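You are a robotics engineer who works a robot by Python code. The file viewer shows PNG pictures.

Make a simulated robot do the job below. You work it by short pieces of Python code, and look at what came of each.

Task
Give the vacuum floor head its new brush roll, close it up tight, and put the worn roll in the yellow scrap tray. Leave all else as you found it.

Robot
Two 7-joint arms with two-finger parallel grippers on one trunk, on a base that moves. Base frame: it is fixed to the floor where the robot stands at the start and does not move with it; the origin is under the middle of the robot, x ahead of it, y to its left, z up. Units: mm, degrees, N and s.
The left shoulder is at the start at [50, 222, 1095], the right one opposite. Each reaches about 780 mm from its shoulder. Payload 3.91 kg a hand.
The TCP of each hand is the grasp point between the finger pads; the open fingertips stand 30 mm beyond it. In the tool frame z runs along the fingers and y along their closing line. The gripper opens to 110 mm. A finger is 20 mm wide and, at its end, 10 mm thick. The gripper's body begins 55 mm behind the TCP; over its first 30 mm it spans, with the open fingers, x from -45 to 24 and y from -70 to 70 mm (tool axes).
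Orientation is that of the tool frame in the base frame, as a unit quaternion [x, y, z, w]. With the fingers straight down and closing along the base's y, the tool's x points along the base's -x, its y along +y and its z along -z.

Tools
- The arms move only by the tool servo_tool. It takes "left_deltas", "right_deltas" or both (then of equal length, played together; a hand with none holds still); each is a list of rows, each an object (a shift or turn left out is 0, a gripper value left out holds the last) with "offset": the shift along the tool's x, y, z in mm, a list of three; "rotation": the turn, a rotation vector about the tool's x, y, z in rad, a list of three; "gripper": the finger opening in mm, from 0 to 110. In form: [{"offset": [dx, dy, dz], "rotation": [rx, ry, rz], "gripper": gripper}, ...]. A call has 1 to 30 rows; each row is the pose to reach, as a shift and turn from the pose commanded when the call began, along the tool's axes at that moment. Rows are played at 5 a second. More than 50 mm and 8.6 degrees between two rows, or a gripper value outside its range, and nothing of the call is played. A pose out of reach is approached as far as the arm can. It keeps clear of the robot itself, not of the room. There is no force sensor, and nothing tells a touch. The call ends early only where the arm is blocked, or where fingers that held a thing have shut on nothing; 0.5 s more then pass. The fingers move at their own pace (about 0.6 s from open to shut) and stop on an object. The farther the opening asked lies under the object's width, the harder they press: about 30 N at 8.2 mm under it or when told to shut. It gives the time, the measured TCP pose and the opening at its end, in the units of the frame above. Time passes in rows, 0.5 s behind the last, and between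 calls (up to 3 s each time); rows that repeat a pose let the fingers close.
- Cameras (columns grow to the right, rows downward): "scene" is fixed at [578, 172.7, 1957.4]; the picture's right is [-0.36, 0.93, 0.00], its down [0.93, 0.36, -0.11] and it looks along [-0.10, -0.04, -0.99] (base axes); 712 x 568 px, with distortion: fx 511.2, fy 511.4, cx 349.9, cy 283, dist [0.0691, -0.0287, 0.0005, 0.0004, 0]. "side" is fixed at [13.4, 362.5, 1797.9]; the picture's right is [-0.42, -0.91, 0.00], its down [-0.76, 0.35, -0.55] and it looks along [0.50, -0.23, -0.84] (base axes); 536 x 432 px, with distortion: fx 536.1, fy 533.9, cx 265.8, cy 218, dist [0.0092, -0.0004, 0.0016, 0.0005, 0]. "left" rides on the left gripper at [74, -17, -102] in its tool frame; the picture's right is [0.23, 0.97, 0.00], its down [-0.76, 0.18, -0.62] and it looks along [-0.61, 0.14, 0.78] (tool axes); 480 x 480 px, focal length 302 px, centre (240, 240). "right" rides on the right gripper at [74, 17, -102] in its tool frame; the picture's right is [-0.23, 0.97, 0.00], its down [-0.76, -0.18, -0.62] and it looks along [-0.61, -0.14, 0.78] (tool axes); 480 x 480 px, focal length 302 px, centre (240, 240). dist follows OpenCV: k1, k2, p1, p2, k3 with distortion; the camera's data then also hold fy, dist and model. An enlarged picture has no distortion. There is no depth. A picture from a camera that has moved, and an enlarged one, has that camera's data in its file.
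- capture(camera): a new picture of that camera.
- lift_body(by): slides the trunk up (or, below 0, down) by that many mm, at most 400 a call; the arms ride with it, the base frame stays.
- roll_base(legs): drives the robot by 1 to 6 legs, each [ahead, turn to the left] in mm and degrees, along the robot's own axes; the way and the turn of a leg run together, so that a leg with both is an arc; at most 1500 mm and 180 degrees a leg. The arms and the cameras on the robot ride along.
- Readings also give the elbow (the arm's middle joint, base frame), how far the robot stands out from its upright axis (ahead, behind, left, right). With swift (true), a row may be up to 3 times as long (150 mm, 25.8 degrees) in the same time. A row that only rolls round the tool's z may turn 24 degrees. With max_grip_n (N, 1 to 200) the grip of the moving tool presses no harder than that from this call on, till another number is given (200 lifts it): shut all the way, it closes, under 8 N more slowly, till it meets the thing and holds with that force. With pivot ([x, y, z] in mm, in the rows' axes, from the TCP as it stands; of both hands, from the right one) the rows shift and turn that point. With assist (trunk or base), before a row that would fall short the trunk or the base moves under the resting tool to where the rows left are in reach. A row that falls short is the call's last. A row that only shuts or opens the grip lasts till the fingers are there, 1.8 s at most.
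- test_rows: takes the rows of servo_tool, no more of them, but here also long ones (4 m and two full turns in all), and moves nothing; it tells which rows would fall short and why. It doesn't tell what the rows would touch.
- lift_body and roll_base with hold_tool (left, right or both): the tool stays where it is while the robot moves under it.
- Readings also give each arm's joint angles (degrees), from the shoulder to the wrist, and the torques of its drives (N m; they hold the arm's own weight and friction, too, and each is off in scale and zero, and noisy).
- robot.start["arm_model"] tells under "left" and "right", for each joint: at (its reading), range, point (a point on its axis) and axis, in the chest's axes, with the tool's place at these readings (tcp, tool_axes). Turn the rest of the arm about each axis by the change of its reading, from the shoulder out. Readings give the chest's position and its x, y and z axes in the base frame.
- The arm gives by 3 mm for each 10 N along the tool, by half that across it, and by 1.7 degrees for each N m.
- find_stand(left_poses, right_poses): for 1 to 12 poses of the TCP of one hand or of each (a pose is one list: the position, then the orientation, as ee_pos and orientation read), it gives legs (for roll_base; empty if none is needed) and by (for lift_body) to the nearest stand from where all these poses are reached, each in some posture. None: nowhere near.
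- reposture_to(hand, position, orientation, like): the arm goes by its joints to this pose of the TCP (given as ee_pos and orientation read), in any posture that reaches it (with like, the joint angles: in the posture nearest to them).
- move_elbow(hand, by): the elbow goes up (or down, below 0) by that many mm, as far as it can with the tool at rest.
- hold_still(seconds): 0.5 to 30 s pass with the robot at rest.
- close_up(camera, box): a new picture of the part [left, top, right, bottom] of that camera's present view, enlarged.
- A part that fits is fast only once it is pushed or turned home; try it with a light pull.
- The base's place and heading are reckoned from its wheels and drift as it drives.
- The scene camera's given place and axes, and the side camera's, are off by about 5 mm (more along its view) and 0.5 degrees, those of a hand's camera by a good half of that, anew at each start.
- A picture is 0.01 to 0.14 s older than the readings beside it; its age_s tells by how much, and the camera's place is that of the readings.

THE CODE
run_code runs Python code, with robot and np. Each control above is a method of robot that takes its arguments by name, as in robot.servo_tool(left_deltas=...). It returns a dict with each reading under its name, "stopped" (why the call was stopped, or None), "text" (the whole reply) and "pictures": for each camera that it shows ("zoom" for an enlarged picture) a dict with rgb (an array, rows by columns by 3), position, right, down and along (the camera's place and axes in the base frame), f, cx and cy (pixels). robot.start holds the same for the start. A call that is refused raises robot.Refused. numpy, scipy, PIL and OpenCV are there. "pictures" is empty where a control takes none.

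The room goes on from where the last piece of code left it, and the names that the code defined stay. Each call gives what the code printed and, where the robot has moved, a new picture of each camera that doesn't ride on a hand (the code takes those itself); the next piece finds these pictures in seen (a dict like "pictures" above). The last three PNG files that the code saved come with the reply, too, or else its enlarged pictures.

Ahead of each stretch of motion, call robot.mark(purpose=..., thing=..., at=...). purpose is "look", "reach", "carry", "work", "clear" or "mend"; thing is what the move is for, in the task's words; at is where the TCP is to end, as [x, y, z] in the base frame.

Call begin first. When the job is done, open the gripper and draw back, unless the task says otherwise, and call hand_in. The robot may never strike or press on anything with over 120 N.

Request:
begin()

```text
The code runs in /workdir/runs/start0.
time: 0.0
left_ee_pos: [178.7, 213.7, 1128.3]
left_orientation: [0.0, 1.0, 0.0, 0.001]
left_gripper_width: 109.9
left_joint angles: [14.6, 127.0, 39.9, 135.8, -25.6, 93.5, -122.4]
left_joint torques: [1.1, 5.31, 1.52, -5.69, 0.04, -0.02, 0.02]
left_elbow: [15.1, 453.3, 1282.7]
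right_ee_pos: [277.2, 36.3, 1089.0]
right_orientation: [0.0, 1.0, 0.0, 0.0]
right_gripper_width: 110.1
right_joint angles: [112.9, 7.5, -74.4, 104.5, -62.8, 101.0, -77.2]
right_joint torques: [9.98, 1.95, 5.46, -2.14, 0.07, 0.01, -0.03]
right_elbow: [321.7, -239.1, 1216.2]
trunk travel left (down, up): [-337.0, 145.0]
robot x, y, heading: [-3.5, -0.1, -0.3]
stands out: [388.0, 293.0, 522.0, 300.0]
chest position: [-0.3, 0.4, 1093.4]
chest axes: [[1.0, 0.0, 0.0], [0.0, 1.0, 0.0], [0.0, 0.0, 1.0]]
at 0 s; pictures: scene, side
```

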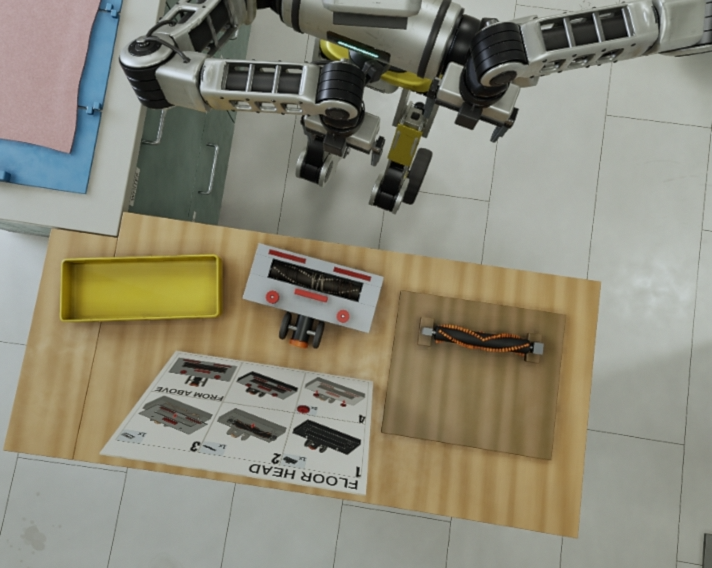

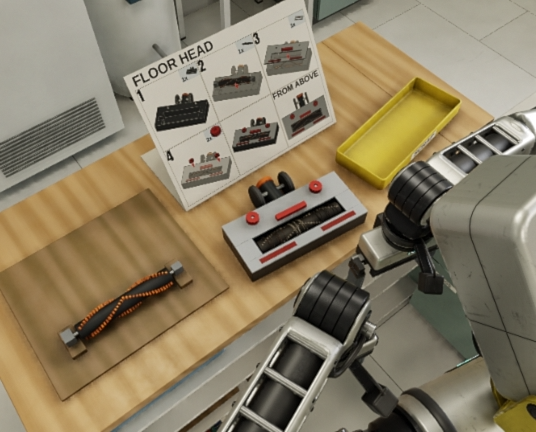

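```python
from PIL import Image
print(robot.start.keys())
print(robot.start['arm_model'])
def save(p,name):
    Image.fromarray(p['rgb']).save(name)
r=robot.close_up(camera='side',box=[120,0,345,215]); save(r['pictures']['zoom'],'card.png'); print(r['text'])
r=robot.close_up(camera='side',box=[215,160,375,290]); save(r['pictures']['zoom'],'head_side.png')
r=robot.close_up(camera='scene',box=[235,230,395,360]); save(r['pictures']['zoom'],'head_scene.png')
print({k:v for k,v in r['pictures']['zoom'].items() if k!='rgb'}, r['pictures']['zoom']['rgb'].shape)
```

```text
dict_keys(['stopped', 'text', 'time', 'left_ee_pos', 'left_orientation', 'left_gripper_width', 'left_joint angles', 'left_joint torques', 'left_elbow', 'right_ee_pos', 'right_orientation', 'right_gripper_width', 'right_joint angles', 'right_joint torques', 'right_elbow', 'trunk travel left (down, up)', 'robot x, y, heading', 'stands out', 'chest position', 'chest axes', 'pictures', 'arm_model'])
{'left': {'at': [14.59, 126.99, 39.95, 135.78, -25.59, 93.54, -122.44], 'range': [[-66.0, 170.0], [-23.0, 147.0], [-147.0, 147.0], [2.0, 144.0], [-164.0, 164.0], [-115.0, 115.0], [-172.0, 172.0]], 'point': [[50.0, 157.8, 0.0], [50.0, 222.2, 0.0], [36.5, 293.5, 52.0], [17.2, 452.2, 187.1], [73.2, 380.2, 210.9], [178.2, 215.4, 223.4], [178.2, 215.3, 168.4]], 'axis': [[0.0, -1.0, 0.0], [0.9678, 0.0, 0.2519], [0.1516, -0.7987, -0.5823], [0.7756, 0.4613, -0.4308], [-0.536, 0.8419, -0.0636], [0.8435, 0.5371, 0.0003], [-0.0012, 0.0015, 1.0]], 'slides': [False, False, False, False, False, False, False], 'tcp': [178.4, 215.1, 33.4], 'tool_axes': [[-1.0, -0.0008, -0.0012], [-0.0008, 1.0, -0.0015], [0.0012, -0.0015, -1.0]]}, 'right': {'at': [112.91, 7.54, -74.39, 104.51, -62.84, 100.99, -77.18], 'range': [[-66.0, 170.0], [-23.0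, 147.0], [-147.0, 147.0], [2.0, 144.0], [-164.0, 164.0], [-115.0, 115.0], [-172.0, 172.0]], 'point': [[50.0, -157.8, 0.0], [50.0, -222.2, 0.0], [131.5, -234.0, 34.5], [322.0, -242.2, 120.8], [319.7, -151.7, 147.4], [277.1, 35.7, 184.8], [277.1, 35.7, 129.8]], 'axis': [[0.0, -1.0, 0.0], [0.3893, 0.0, -0.9211], [0.9131, -0.1313, 0.3859], [-0.4075, -0.2668, 0.8734], [-0.2174, 0.9572, 0.191], [-0.9752, -0.2215, 0.0], [0.0, 0.0003, -1.0]], 'slides': [False, False, False, False, False, False, False], 'tcp': [277.1, 35.8, -5.2], 'tool_axes': [[-1.0, 0.0004, 0.0], [0.0004, 1.0, 0.0003], [0.0, 0.0003, -1.0]]}}
2.01 times; it has an f, cx and cy of its own
{'position': array([ 578. ,  172.7, 1957.4]), 'right': array([-0.3591,  0.9333,  0.    ]), 'down': array([ 0.9278,  0.3569, -0.1087]), 'along': array([-0.1014, -0.039 , -0.9941]), 'f': 2248.8, 'cx': 508.6, 'cy': 232.9, 'age_s': 0.038} (571, 712, 3)
at 0 s; pictures: card.png, head_side.png, head_scene.png
```

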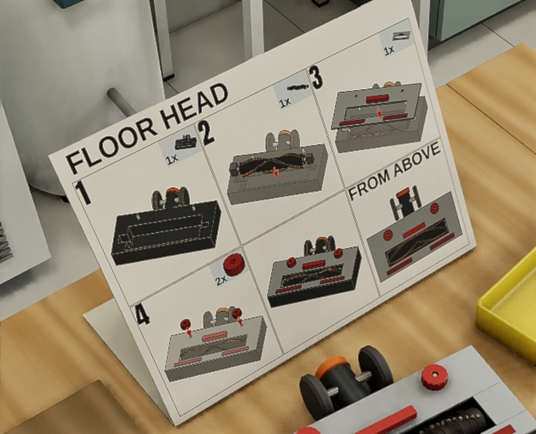

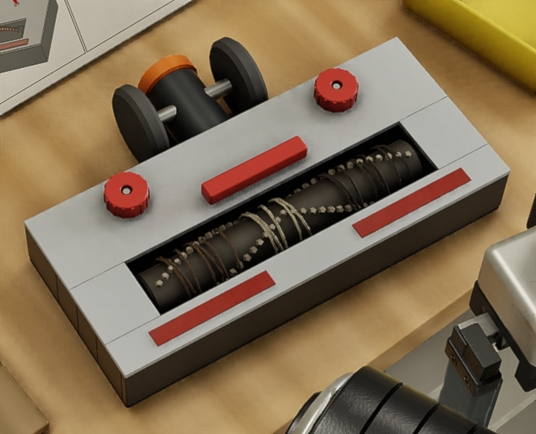

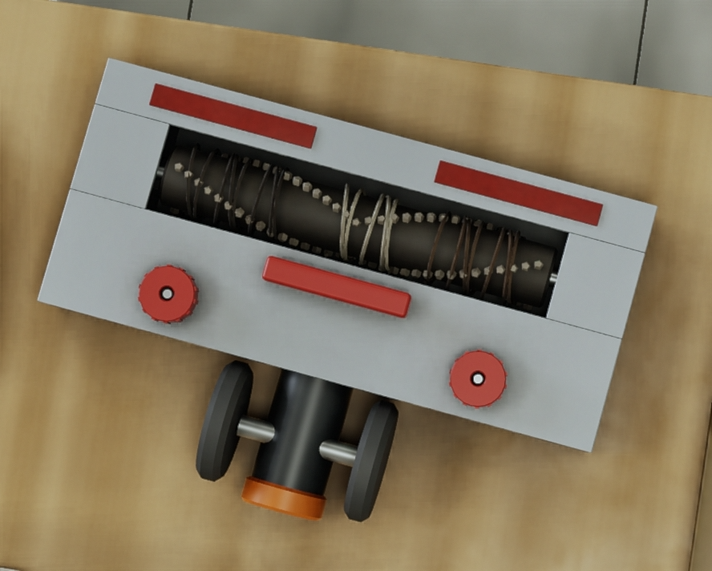

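```python
import cv2
def zoom(cam,box,name=None,scale=1):
    r=robot.close_up(camera=cam,box=box); p=r['pictures']['zoom']
    if name:
        im=p['rgb']
        if scale!=1: im=cv2.resize(im,None,fx=scale,fy=scale,interpolation=cv2.INTER_CUBIC)
        Image.fromarray(im).save(name)
    return p
ims=[zoom('side',b)['rgb'] for b in ([135,60,225,135],[195,35,285,110],[250,5,340,80],[160,120,250,195],[215,100,305,175],[265,70,355,145])]
print([i.shape for i in ims])
Image.fromarray(np.hstack(ims[0:2])).save('a.png')
Image.fromarray(np.hstack(ims[2:4])).save('b.png')
Image.fromarray(np.hstack(ims[4:6])).save('c.png')
```

```text
[(434, 536, 3), (434, 536, 3), (434, 536, 3), (434, 536, 3), (434, 536, 3), (434, 536, 3)]
at 0 s; pictures: a.png, b.png, c.png
```

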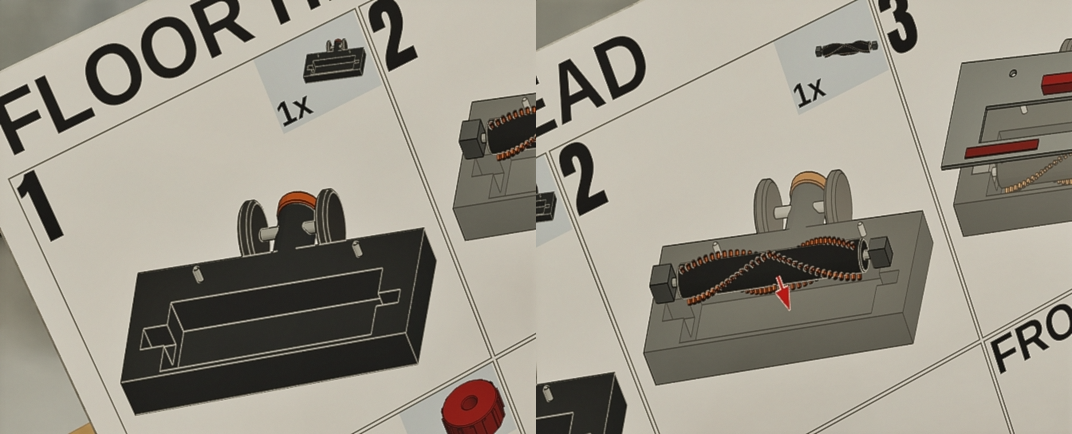

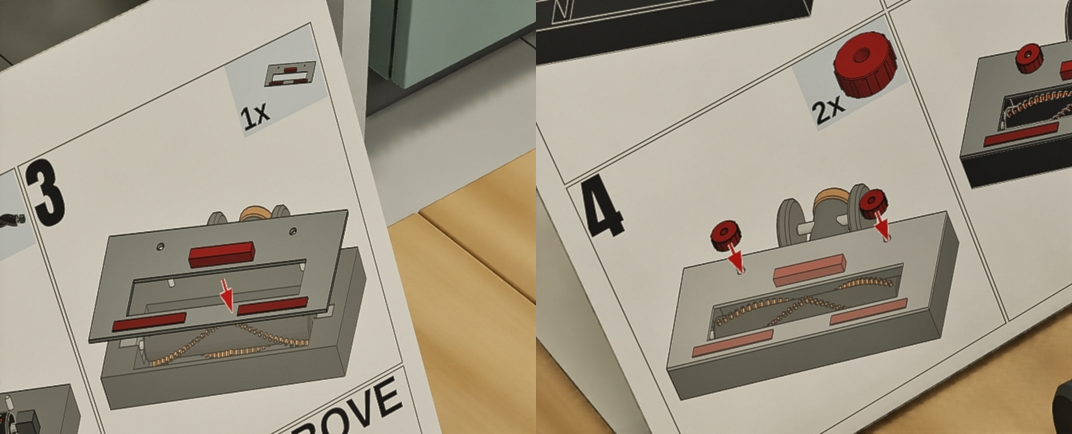

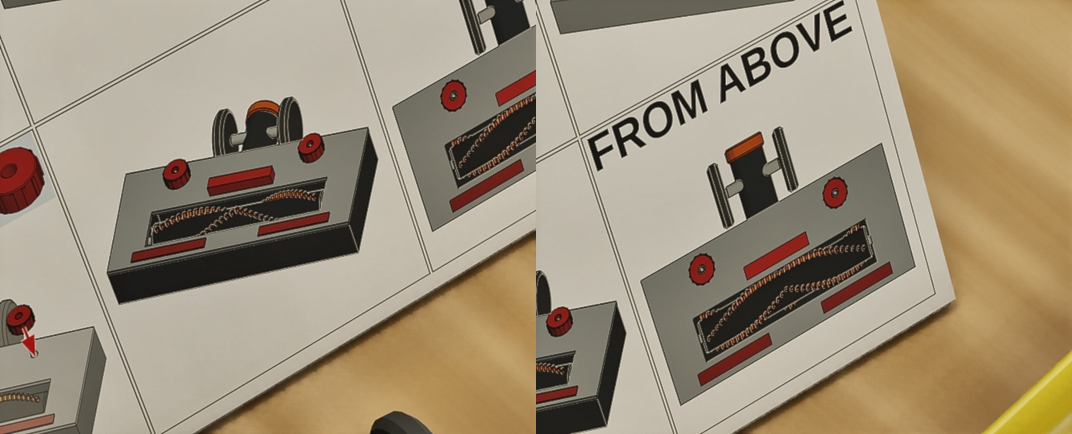

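```python
zr_sc=zoom('scene',[410,290,555,390],'a.png',1.5)
zr_sd=zoom('side',[50,245,200,370],'b.png',2)
zt=zoom('scene',[45,220,245,370],'c.png')
```

```text
at 0 s; pictures: a.png, b.png, c.png
```

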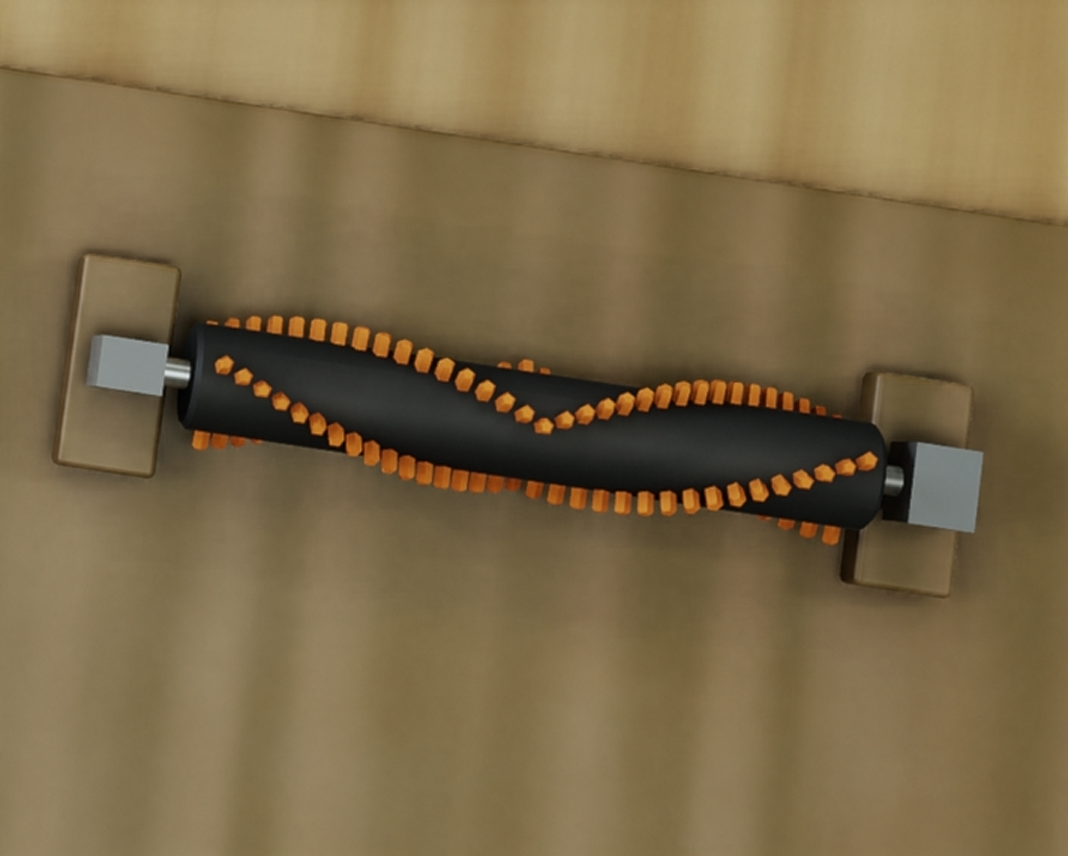

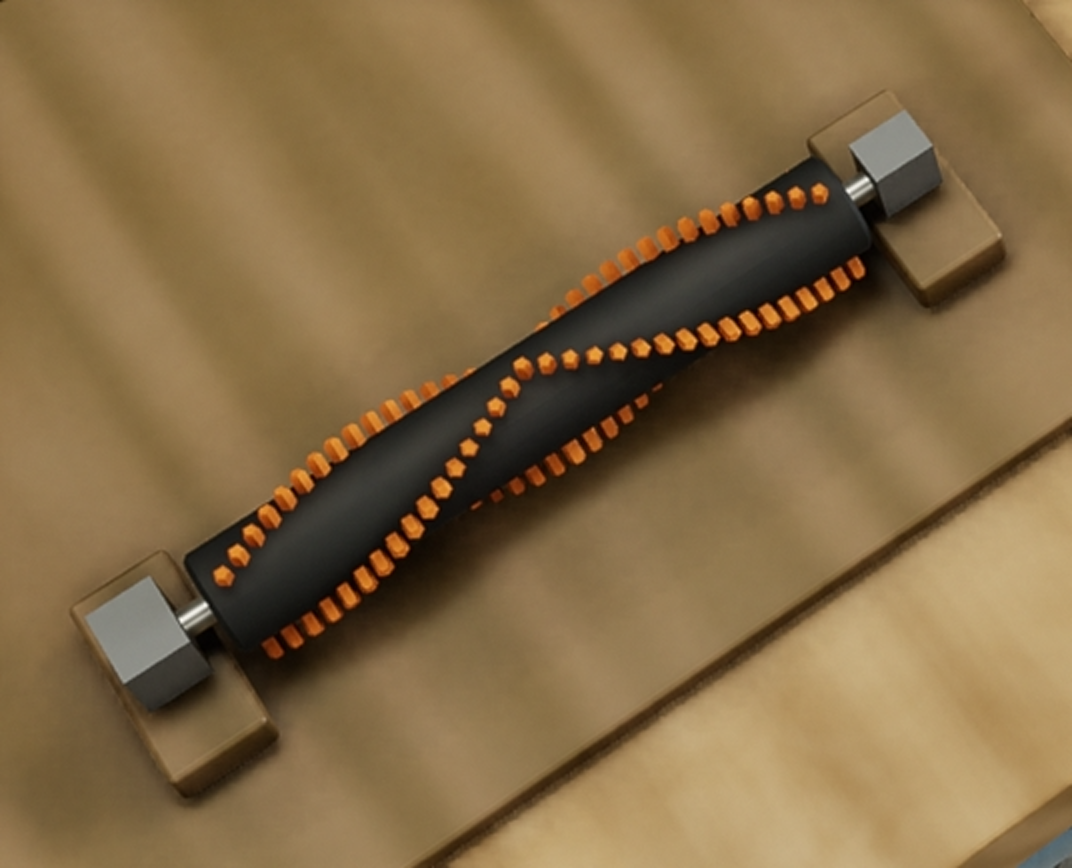

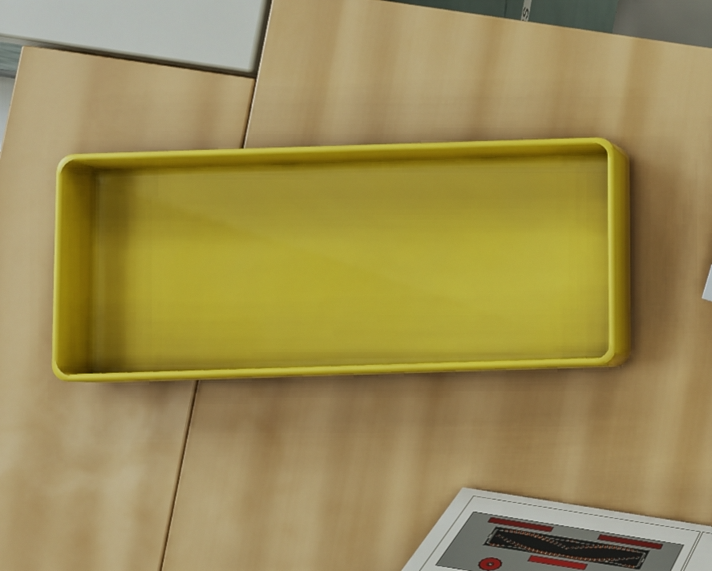

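```python
zh_sc=zoom('scene',[240,235,390,355],'a.png',2)
zh_sd=zoom('side',[218,165,372,289],'b.png',2.5)
def ray(p,u,v):
    d=np.array(p['along'])+np.array(p['right'])*(u-p['cx'])/p['f']+np.array(p['down'])*(v-p['cy'])/p.get('fy',p['f'])
    return np.array(p['position'],float), d/np.linalg.norm(d)
def tri(obs):
    A=np.zeros((3,3));b=np.zeros(3);rs=[]
    for p,u,v in obs:
        o,d=ray(p,u,v);M=np.eye(3)-np.outer(d,d);A+=M;b+=M@o;rs.append((o,M))
    X=np.linalg.solve(A,b)
    return X,[float(np.linalg.norm(M@(X-o))) for o,M in rs]
def onz(p,u,v,z):
    o,d=ray(p,u,v);return o+d*(z-o[2])/d[2]
def proj(p,X):
    d=np.array(X,float)-np.array(p['position']);z=d@p['along']
    return np.array([p['cx']+p['f']*(d@p['right'])/z,p['cy']+p.get('fy',p['f'])*(d@p['down'])/z])
np.set_printoptions(precision=2,suppress=True,linewidth=150)
for p in (zh_sc,zh_sd,robot.start['pictures']['scene']): print({k:v for k,v in p.items() if k!='rgb'})
```

```text
{'position': array([ 578. ,  172.7, 1957.4]), 'right': array([-0.36,  0.93,  0.  ]), 'down': array([ 0.93,  0.36, -0.11]), 'along': array([-0.1 , -0.04, -0.99]), 'f': 2432.1, 'cx': 521.2, 'cy': 228.6, 'age_s': 0.038}
{'position': array([  13.4,  362.5, 1797.9]), 'right': array([-0.42, -0.91,  0.  ]), 'down': array([-0.76,  0.35, -0.55]), 'along': array([ 0.5 , -0.23, -0.84]), 'f': 1865.3, 'cx': 166.4, 'cy': 185.6, 'age_s': 0.073}
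{'position': array([ 578. ,  172.7, 1957.4]), 'right': array([-0.36,  0.93,  0.  ]), 'down': array([ 0.93,  0.36, -0.11]), 'along': array([-0.1 , -0.04, -0.99]), 'f': 511.2, 'cx': 349.9, 'cy': 283.0, 'fy': 511.4, 'dist': array([ 0.07, -0.03,  0.  ,  0.  ,  0.  ]), 'model': 'radial', 'age_s': 0.038}
at 0 s; pictures: a.png, b.png
```

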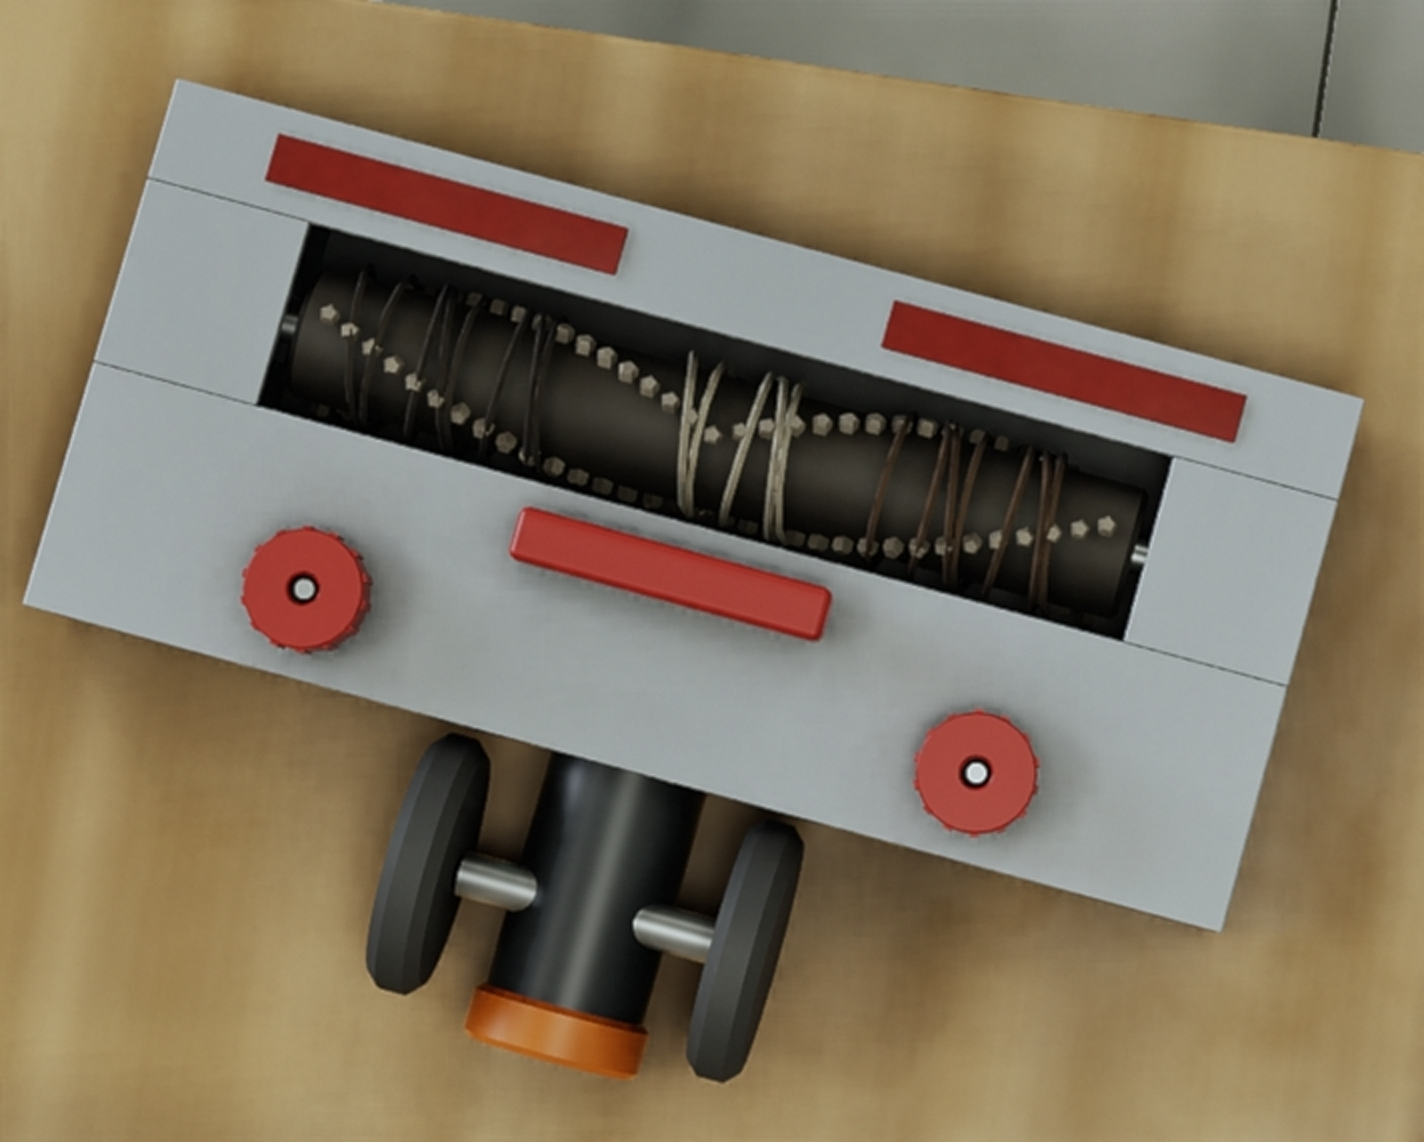

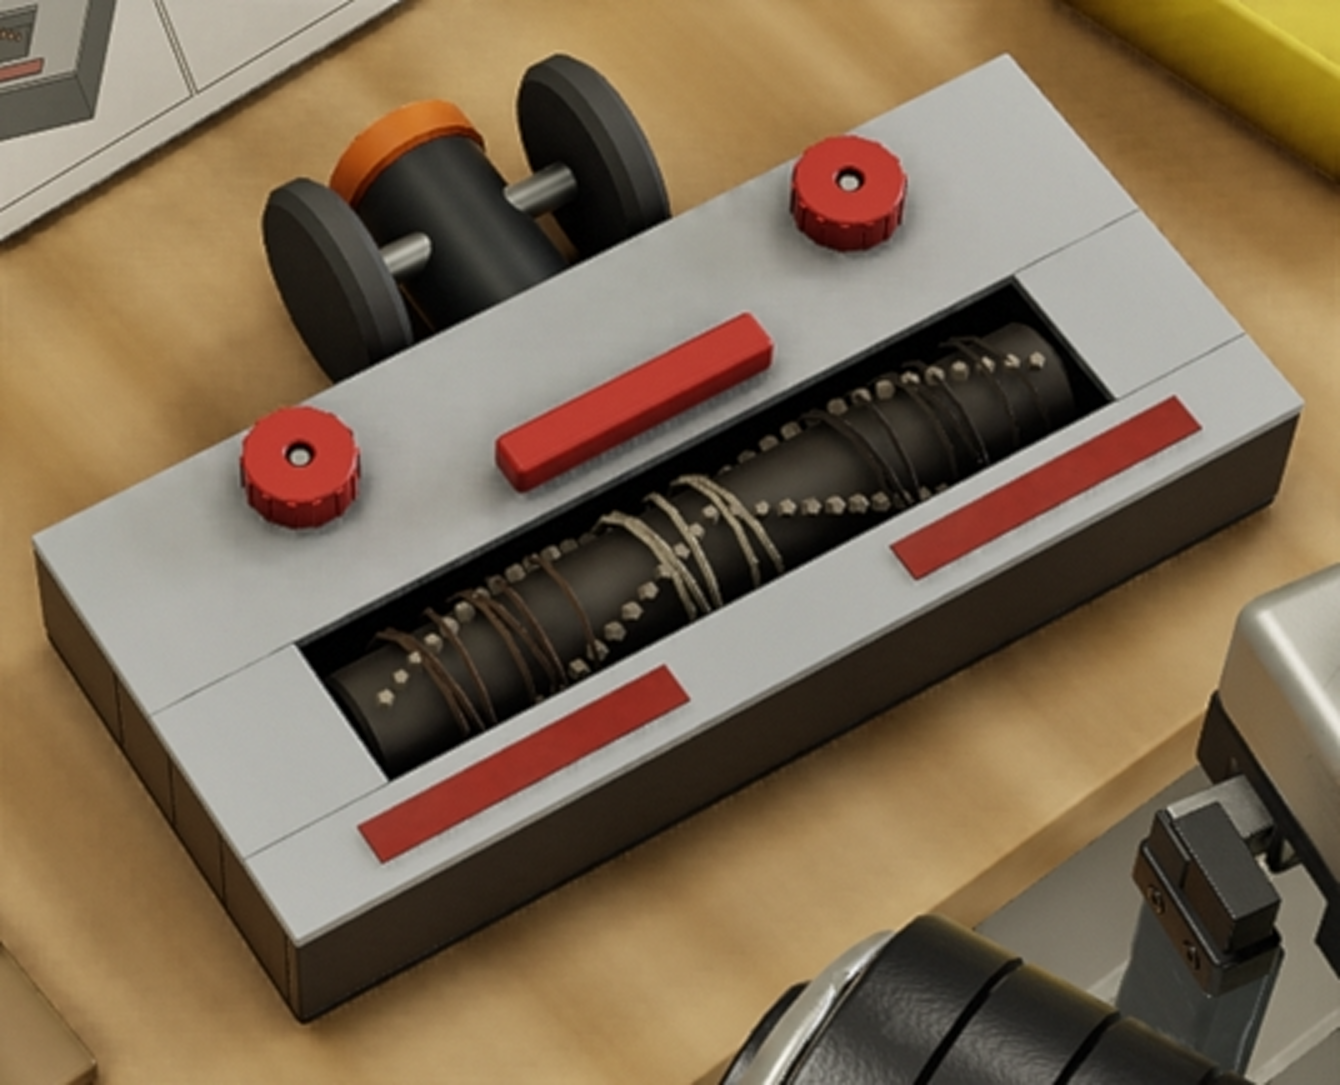

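```python
def S(p,u,v,s): return (p,(u+.5)/s-.5,(v+.5)/s-.5)
pts={'NR':((177,79),(1302,405)),'NL':((1363,400),(298,943)),'FL':((1221,931),(33,538)),'FR':((23,603),(1006,53)),
'nutR':((303,589),(849,176)),'nutL':((976,772),(299,451)),
'wNR':((309,222),(1114,399)),'wNL':((1173,457),(388,777)),'wFL':((1124,640),(297,643)),'wFR':((258,405),(1015,275)),
'hNR':((523,506),(773,342)),'hNL':((833,590),(518,469)),'hFL':((820,641),(494,439)),'hFR':((509,557),(749,311))}
P={}
for k,(a,b) in pts.items():
    P[k],e=tri([S(zh_sc,*a,2),S(zh_sd,*b,2.5)]);print(k,P[k],np.array(e))
for a,b in (('NR','NL'),('FR','FL'),('NR','FR'),('NL','FL'),('nutR','nutL'),('wNR','wNL'),('wNR','wFR'),('hNR','hNL'),('hNR','hFR')):
    d=P[b]-P[a];print(a,b,np.linalg.norm(d),np.degrees(np.arctan2(d[1],d[0])))
# bottom corner
for z in range(800,860,5): print(z,(proj(zh_sd,[*P['NL'][:2],z])+.5)*2.5-.5)
rp={'wide_far_out':((974,532),(84,619)),'wide_near_out':((983,451),(122,684)),'wide_near_in':((917,442),(189,641)),'wide_far_in':((908,523),(149,576)),
'nar_near_in':((168,343),(877,183)),'nar_far_in':((162,395),(850,146)),'nar_near_out':((102,335),(932,146)),'nar_far_out':((96,386),(904,110)),'tip':((543,426),(522,365))}
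for k,(a,b) in rp.items():
    P[k],e=tri([S(zr_sc,*a,1.5),S(zr_sd,*b,2)]);print(k,P[k],np.array(e))
```

```text
NR [464.06 -68.97 926.74] [1.98 1.98]
NL [436.69 192.57 923.78] [0.99 0.99]
FL [553.41 204.61 923.98] [1.21 1.21]
FR [580.34 -56.81 927.5 ] [1.91 1.91]
nutR [556.38  -0.73 939.2 ] [1.62 1.62]
nutL [541.28 144.75 937.64] [1.44 1.44]
wNR [482.75 -30.71 927.84] [1.91 1.91]
wNL [463.24 159.26 927.25] [1.23 1.23]
wFL [503.21 163.14 925.34] [0.89 0.89]
wFR [522.95 -26.85 927.06] [1.27 1.27]
hNR [523.45  35.7  937.33] [1.68 1.68]
hNL [516.45 102.92 937.89] [1.43 1.43]
hFL [527.24 103.89 935.7 ] [1.19 1.19]
hFR [534.34  36.43 935.76] [1.36 1.36]
NR NL 262.9870283602458 95.97339111228129
FR FL 262.82474256625994 95.8827204032333
NR FR 116.92098239673585 5.97198597427357
NL FL 117.33473461887716 5.889241906718632
nutR nutL 146.27670140760696 95.92609461359922
wNR wNL 190.9704818385791 95.8642087603572
wNR wFR 40.38930809253477 5.492883256358547
hNR hNL 67.58178195218339 95.94041755054141
hNR hFR 11.033502322088642 3.8161580612631534
800 [ 313.41 1189.98]
805 [ 313.01 1180.9 ]
810 [ 312.61 1171.76]
815 [ 312.2  1162.54]
820 [ 311.79 1153.25]
825 [ 311.38 1143.89]
830 [ 310.97 1134.45]
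835 [ 310.55 1124.94]
840 [ 310.12 1115.36]
845 [ 309.7 1105.7]
850 [ 309.27 1095.96]
855 [ 308.84 1086.14]
wide_far_out [468.36 539.52 923.05] [0.13 0.13]
wide_near_out [447.19 534.53 924.31] [0.26 0.26]
wide_near_in [451.25 517.14 924.18] [0.17 0.17]
wide_far_in [472.5  522.16 923.39] [0.2 0.2]
nar_near_in [498.97 320.63 925.23] [0.94 0.94]
nar_far_in [512.58 323.66 925.17] [0.68 0.68]
nar_near_out [503.37 303.48 924.97] [1.1 1.1]
nar_far_out [516.78 306.61 925.03] [1.03 1.03]
tip [484.17 420.56 931.73] [0.72 0.72]
at 0 s; pictures: none, as the robot has not moved
```

```python
pl=robot.capture(camera='left')['pictures']['left']; pr=robot.capture(camera='right')['pictures']['right']
Image.fromarray(np.hstack([pl['rgb'],pr['rgb']])).save('a.png')
print({k:v for k,v in pr.items() if k!='rgb'})
```

```text
{'position': array([ 204.1,   52.1, 1191.2]), 'right': array([ 0.23,  0.97, -0.  ]), 'down': array([ 0.76, -0.18,  0.62]), 'along': array([ 0.61, -0.14, -0.78]), 'f': 302.5, 'cx': 240.0, 'cy': 240.0, 'age_s': 0.03}
at 0 s; pictures: a.png
```

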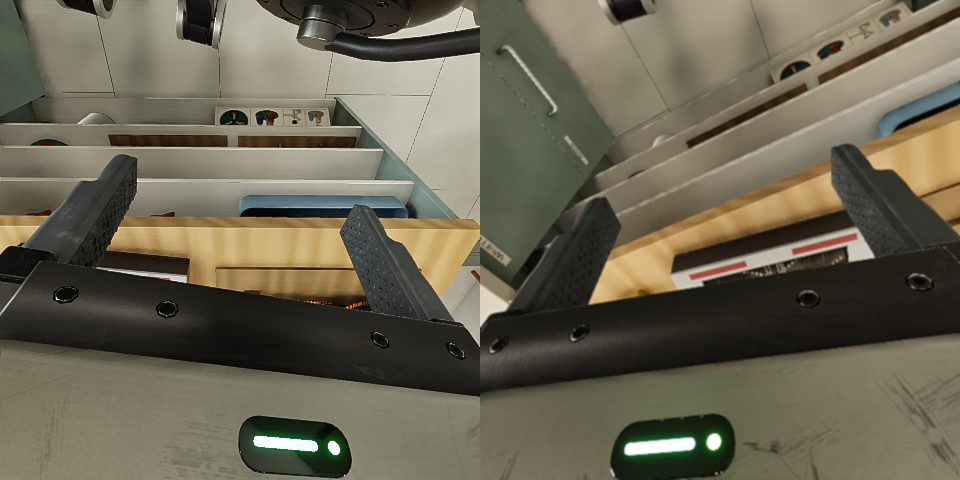

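```python
def und(p,u,v):
    K=np.array([[p['f'],0,p['cx']],[0,p.get('fy',p['f']),p['cy']],[0,0,1]])
    if 'dist' not in p: return (p,u,v)
    x=cv2.undistortPoints(np.array([[[u,v]]],float),K,np.array(p['dist']),P=K)[0,0]
    return (p,x[0],x[1])
sc0=robot.start['pictures']['scene']; sd0=robot.start['pictures']['side']
for z in range(880,892,2): print(z,(proj(zh_sd,[*P['NL'][:2],z])+.5)*2.5-.5)
print('tray corners')
for a,b in (((219,255),(385,181)),((218,316),(336,152)),((60,321),(416,76)),((62,259),(461,96))):
    print(tri([und(sc0,*a),und(sd0,*b)]))
print('mat')
for a,b in (((401,291),(229,287)),((382,431),(148,188)),((565,314),(64,399))):
    print(tri([und(sc0,*a),und(sd0,*b)]))
print(onz(*und(sc0,552,459),888))
print('card')
for a,b in (((372,381),(188,209)),((177,351),(337,122)),((366,494),(123,76))):
    print(tri([und(sc0,*a),und(sd0,*b)]))
print('table',[onz(*und(sc0,*a),886) for a in ((124,212),(601,281),(579,536),(5,450))])
a=zoom('side',[335,205,465,310],'a.png',2)
b=zoom('scene',[280,70,540,230],'b.png',1.5)
```

```text
880 [ 306.62 1035.84]
882 [ 306.44 1031.73]
884 [ 306.26 1027.6 ]
886 [ 306.08 1023.46]
888 [ 305.89 1019.31]
890 [ 305.71 1015.14]
tray corners
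(array([ 514.66, -137.35,  925.93]), [0.6276475656033637, 0.6276475656033779])
(array([631.01, -91.8 , 916.12]), [1.6619044402185794, 1.6619044402186824])
(array([ 749.59, -372.1 ,  927.51]), [2.658800908125611, 2.658800908125674])
(array([ 634.27, -407.84,  949.19]), [2.282625831646842, 2.28262583164687])
mat
(array([446.05, 237.44, 886.02]), [0.43135324416267085, 0.431353244162642])
(array([727.41, 301.7 , 891.27]), [2.3675900736772726, 2.3675900736772872])
(array([369.93, 565.81, 892.07]), [1.2657804464207167, 1.2657804464207414])
[653.62 633.76 888.  ]
card
(array([641.54, 246.02, 892.19]), [0.48533714157510893, 0.4853371415750884])
(array([ 727.71, -149.78,  890.23]), [0.3543862470614042, 0.3543862470614785])
(array([ 787.65,  281.17, 1141.03]), [1.9220545674713871, 1.9220545674713443])
table [array([ 499.26, -369.23,  886.  ]), array([277.35, 616.03, 886.  ]), array([771.77, 726.67, 886.  ]), array([1024.47, -387.95,  886.  ])]
at 0 s; pictures: a.png, b.png
```

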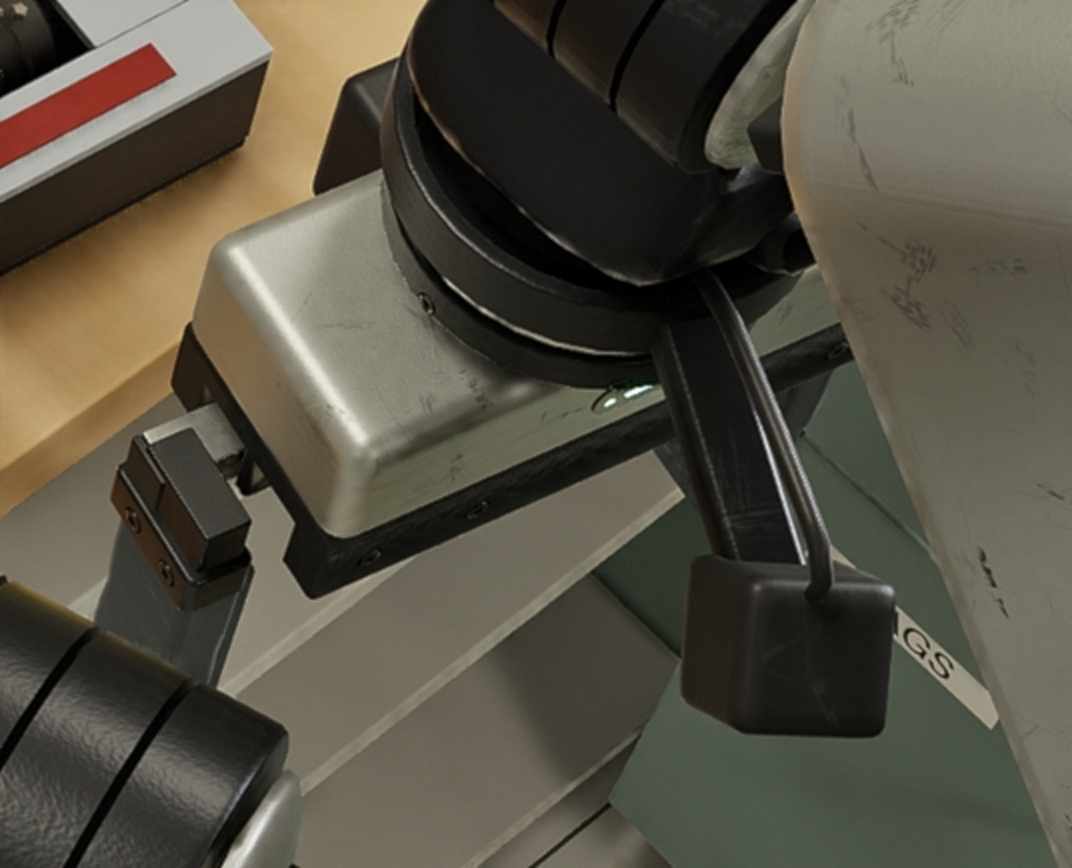

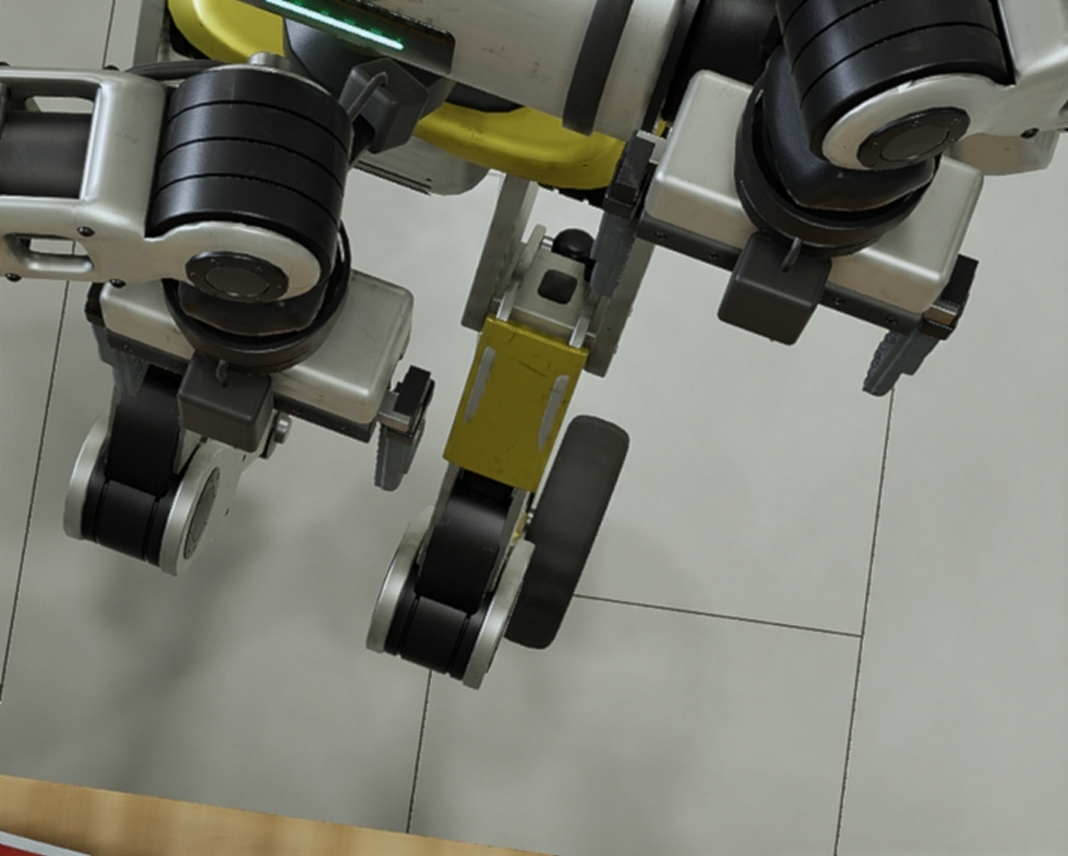

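```python
from scipy.spatial.transform import Rotation as Rot
R0=np.diag([-1.,1,-1])
def Rz(a): return Rot.from_euler('z',a,degrees=True).as_matrix()
def Rpsi(a): return Rz(a)@R0
def quat(a): return list(Rot.from_matrix(Rpsi(a)).as_quat())
st=robot.start
cmd={h:dict(p=np.array(st[h+'_ee_pos'],float),psi=0.,g=110.,tilt=np.zeros(3)) for h in ('left','right')}
last=st
def RR(psi,tilt): return Rot.from_rotvec(tilt).as_matrix()@Rpsi(psi)
def torows(h,poses):
    c=cmd[h];R=RR(c['psi'],c['tilt']);rows=[]
    for q in poses:
        Rn=RR(q['psi'],q['tilt'])
        row={'offset':[float(x) for x in R.T@(q['p']-c['p'])],'rotation':[float(x) for x in Rot.from_matrix(R.T@Rn).as_rotvec()]}
        if q.get('g') is not None: row['gripper']=float(q['g'])
        rows.append(row)
    return rows
def pose(p,psi,g=None,tilt=(0,0,0)): return dict(p=np.array(p,float),psi=float(psi),g=g,tilt=np.array(tilt,float))
def test(h,poses):
    r=robot.test_rows(**{h+'_deltas':torows(h,poses)});print(r['text']);return r
r=test('right',[pose([450,0,1060],-100),pose([556,0,1020],-200),pose([556,0,957],-290),pose([556,0,957],-150),pose([556,0,957],0),pose([556,0,957],15),pose([556,0,957],25)])
print(r.keys())
r=test('left',[pose([400,170,1060],0),pose([541,145,1020],-10),pose([541,145,957],-15),pose([541,145,957],150),pose([541,145,957],290),pose([541,145,957],300),pose([541,145,957],315)])
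tc=[onz(zt,*a,922) for a in ((58,155),(616,137),(617,366),(52,381))];print(tc,np.mean(tc,0))
r=test('right',[pose([493,66,1040],-84),pose([493,66,930],-84),pose([493,66,1040],-84),pose([620,-250,1020],-70),pose([620,-250,930],-70),pose([635,-255,930],-70)])
r=test('left',[pose([484,421,1040],103),pose([484,421,935],103),pose([484,421,1040],103),pose([600,440,1000],100),pose([600,440,925],100),pose([620,440,925],100)])
```

```text
right hand would fall short: row 2, 3, 4 (row 2: joint 7 at its end (1 is at the shoulder); short by 48.0 mm and 111.0 degrees; another posture of the arm reaches the last pose; with assist the robot looks for a place from which the rows are in reach)
dict_keys(['stopped', 'text', 'right hand would fall short', 'pictures'])
left hand would fall short: row 2, 3, 4, 5, 6, 7 (row 2: joint 1, 2 at its end (1 is at the shoulder); short by 58.0 mm and 4.0 degrees; another posture of the arm reaches the last pose; with assist the robot looks for a place from which the rows are in reach)
[array([ 634.96, -426.74,  922.  ]), array([ 513.35, -139.09,  922.  ]), array([631.51, -89.23, 922.  ]), array([ 751.26, -377.4 ,  922.  ])] [ 632.77 -258.11  922.  ]
every row is in reach
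left hand would fall short: row 4, 5, 6 (row 4: joint 1, 2 at its end (1 is at the shoulder); short by 28.0 mm and 1.0 degrees; no clear posture reaches the last pose from here; it does with the base 100.0 mm ahead and 0.0 to the left; it does with the tool turned by [5.0, -30.0, 0.0] degrees about the base axes; with assist the robot looks for a place from which the rows are in reach)
at 0 s; pictures: scene, side
```

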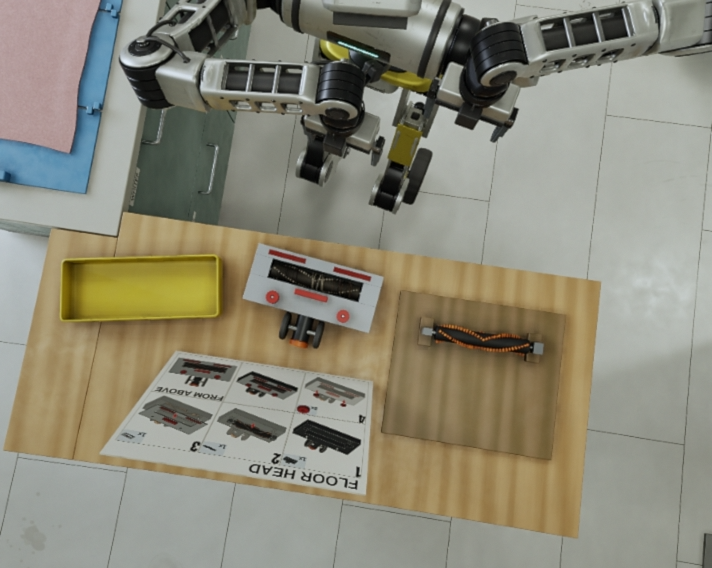

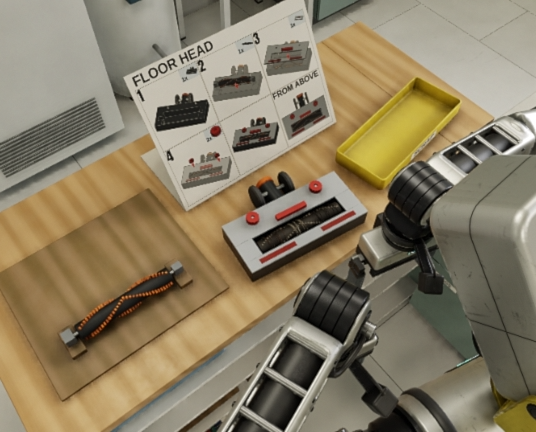

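```python
from scipy.optimize import least_squares
AM=st['arm_model']
def fk(h,q,chest=None):
    m=AM[h];R=np.eye(3);t=np.zeros(3);pts=[]
    for i in range(7):
        a=np.array(m['axis'][i]);a=a/np.linalg.norm(a);p=np.array(m['point'][i])
        pts.append(R@p+t)
        Ri=Rot.from_rotvec(a*np.radians(q[i]-m['at'][i])).as_matrix()
        t=t+R@(p-Ri@p);R=R@Ri
    c=np.array(last['chest position'] if chest is None else chest)
    return R@np.array(m['tcp'])+t+c, R@np.array(m['tool_axes']).T, np.array(pts)+c
def ik(h,p,R,q0,w=0.02):
    lo,hi=np.array(AM[h]['range']).T;q0=np.clip(np.array(q0,float),lo+.1,hi-.1)
    def f(q):
        a,b,_=fk(h,q);return np.r_[a-p,300*Rot.from_matrix(b.T@R).as_rotvec(),w*(q-q0)[:6]]
    s=least_squares(f,q0,bounds=(lo,hi));return s.x,np.linalg.norm(s.fun[:6]),fk(h,s.x)[2][3]
def torows(h,poses):
    c=cmd[h];R=RR(c['psi'],c['tilt']);rows=[]
    for q in poses:
        Rn=RR(q['psi'],q['tilt'])
        rv=Rot.from_matrix(R.T@Rn).as_rotvec()
        if np.allclose(q['tilt'],c['tilt']): rv=np.array([0,0,-np.radians(q['psi']-c['psi'])])
        row={'offset':[float(x) for x in R.T@(q['p']-c['p'])],'rotation':[float(x) for x in rv]}
        if q.get('g') is not None: row['gripper']=float(q['g'])
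        rows.append(row)
    return rows
qr=st['right_joint angles']
print(ik('right',[556,0,957],Rpsi(0),qr))
print(ik('right',[556,0,957],Rpsi(-280),[*qr[:6],140]))
ql=[100,20,-74,70,-70,100,-150]
for s3 in (-1,1):
  for s5 in (-1,1):
    print(ik('left',[541,145,957],Rpsi(0),[100,20,s3*74,70,s5*70,100,-150]))
r=test('right',[pose([450,0,1060],-100),pose([556,0,1020],-200),pose([556,0,957],-290),pose([556,0,957],-305),pose([556,0,957],-150),pose([556,0,957],0),pose([556,0,957],15),pose([556,0,957],25),pose([556,0,957],35)])
print(robot.find_stand(left_poses=[[541,145,957,*quat(0)],[484,421,935,*quat(103)],[620,440,925,*quat(100)]],right_poses=[[556,0,957,*quat(0)],[632,-258,930,*quat(-67)]])['text'])
print(tri([S(b,430,675,1.5),(pl,198,44)]))
```

```text
(array([  97.98,   -1.2 ,  -94.66,   45.62,  -80.93,   92.14, -133.34]), np.float64(0.01762169891910365), array([ 344.19, -195.72, 1133.02]))
(array([ 97.98,  -1.22, -94.67,  45.58, -80.93,  92.15, 146.64]), np.float64(0.017658229755636506), array([ 344.18, -195.6 , 1133.01]))
(array([  94.75,   25.85,  -87.45,   70.89,  -87.47,   95.76, -134.75]), np.float64(0.0018105507411389468), array([ 325.24,  334.39, 1117.16]))
(array([ 125.21,   10.56, -147.  ,   70.88,  -35.76,   65.96, -150.78]), np.float64(0.013499518059781092), array([ 300.07,  266.47, 1249.52]))
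(array([  75.41,   19.19,  -52.06,   70.89, -116.08,  115.  , -138.89]), np.float64(0.01111076122968776), array([ 329.84,  305.53, 1033.18]))
(array([  95.83,   -9.94,   93.49,    2.  ,   87.18,  102.96, -172.  ]), np.float64(72.89485039391599), array([ 344.89,  190.92, 1122.36]))
every row is in reach
legs: [[0.0, 45.0], [106.1, 0.0], [0.0, -45.0]]
by: 0.0
(array([196.3 , 130.16, 498.39]), [2.233609351025351, 2.23360935102538])
at 0 s; pictures: scene, side
```

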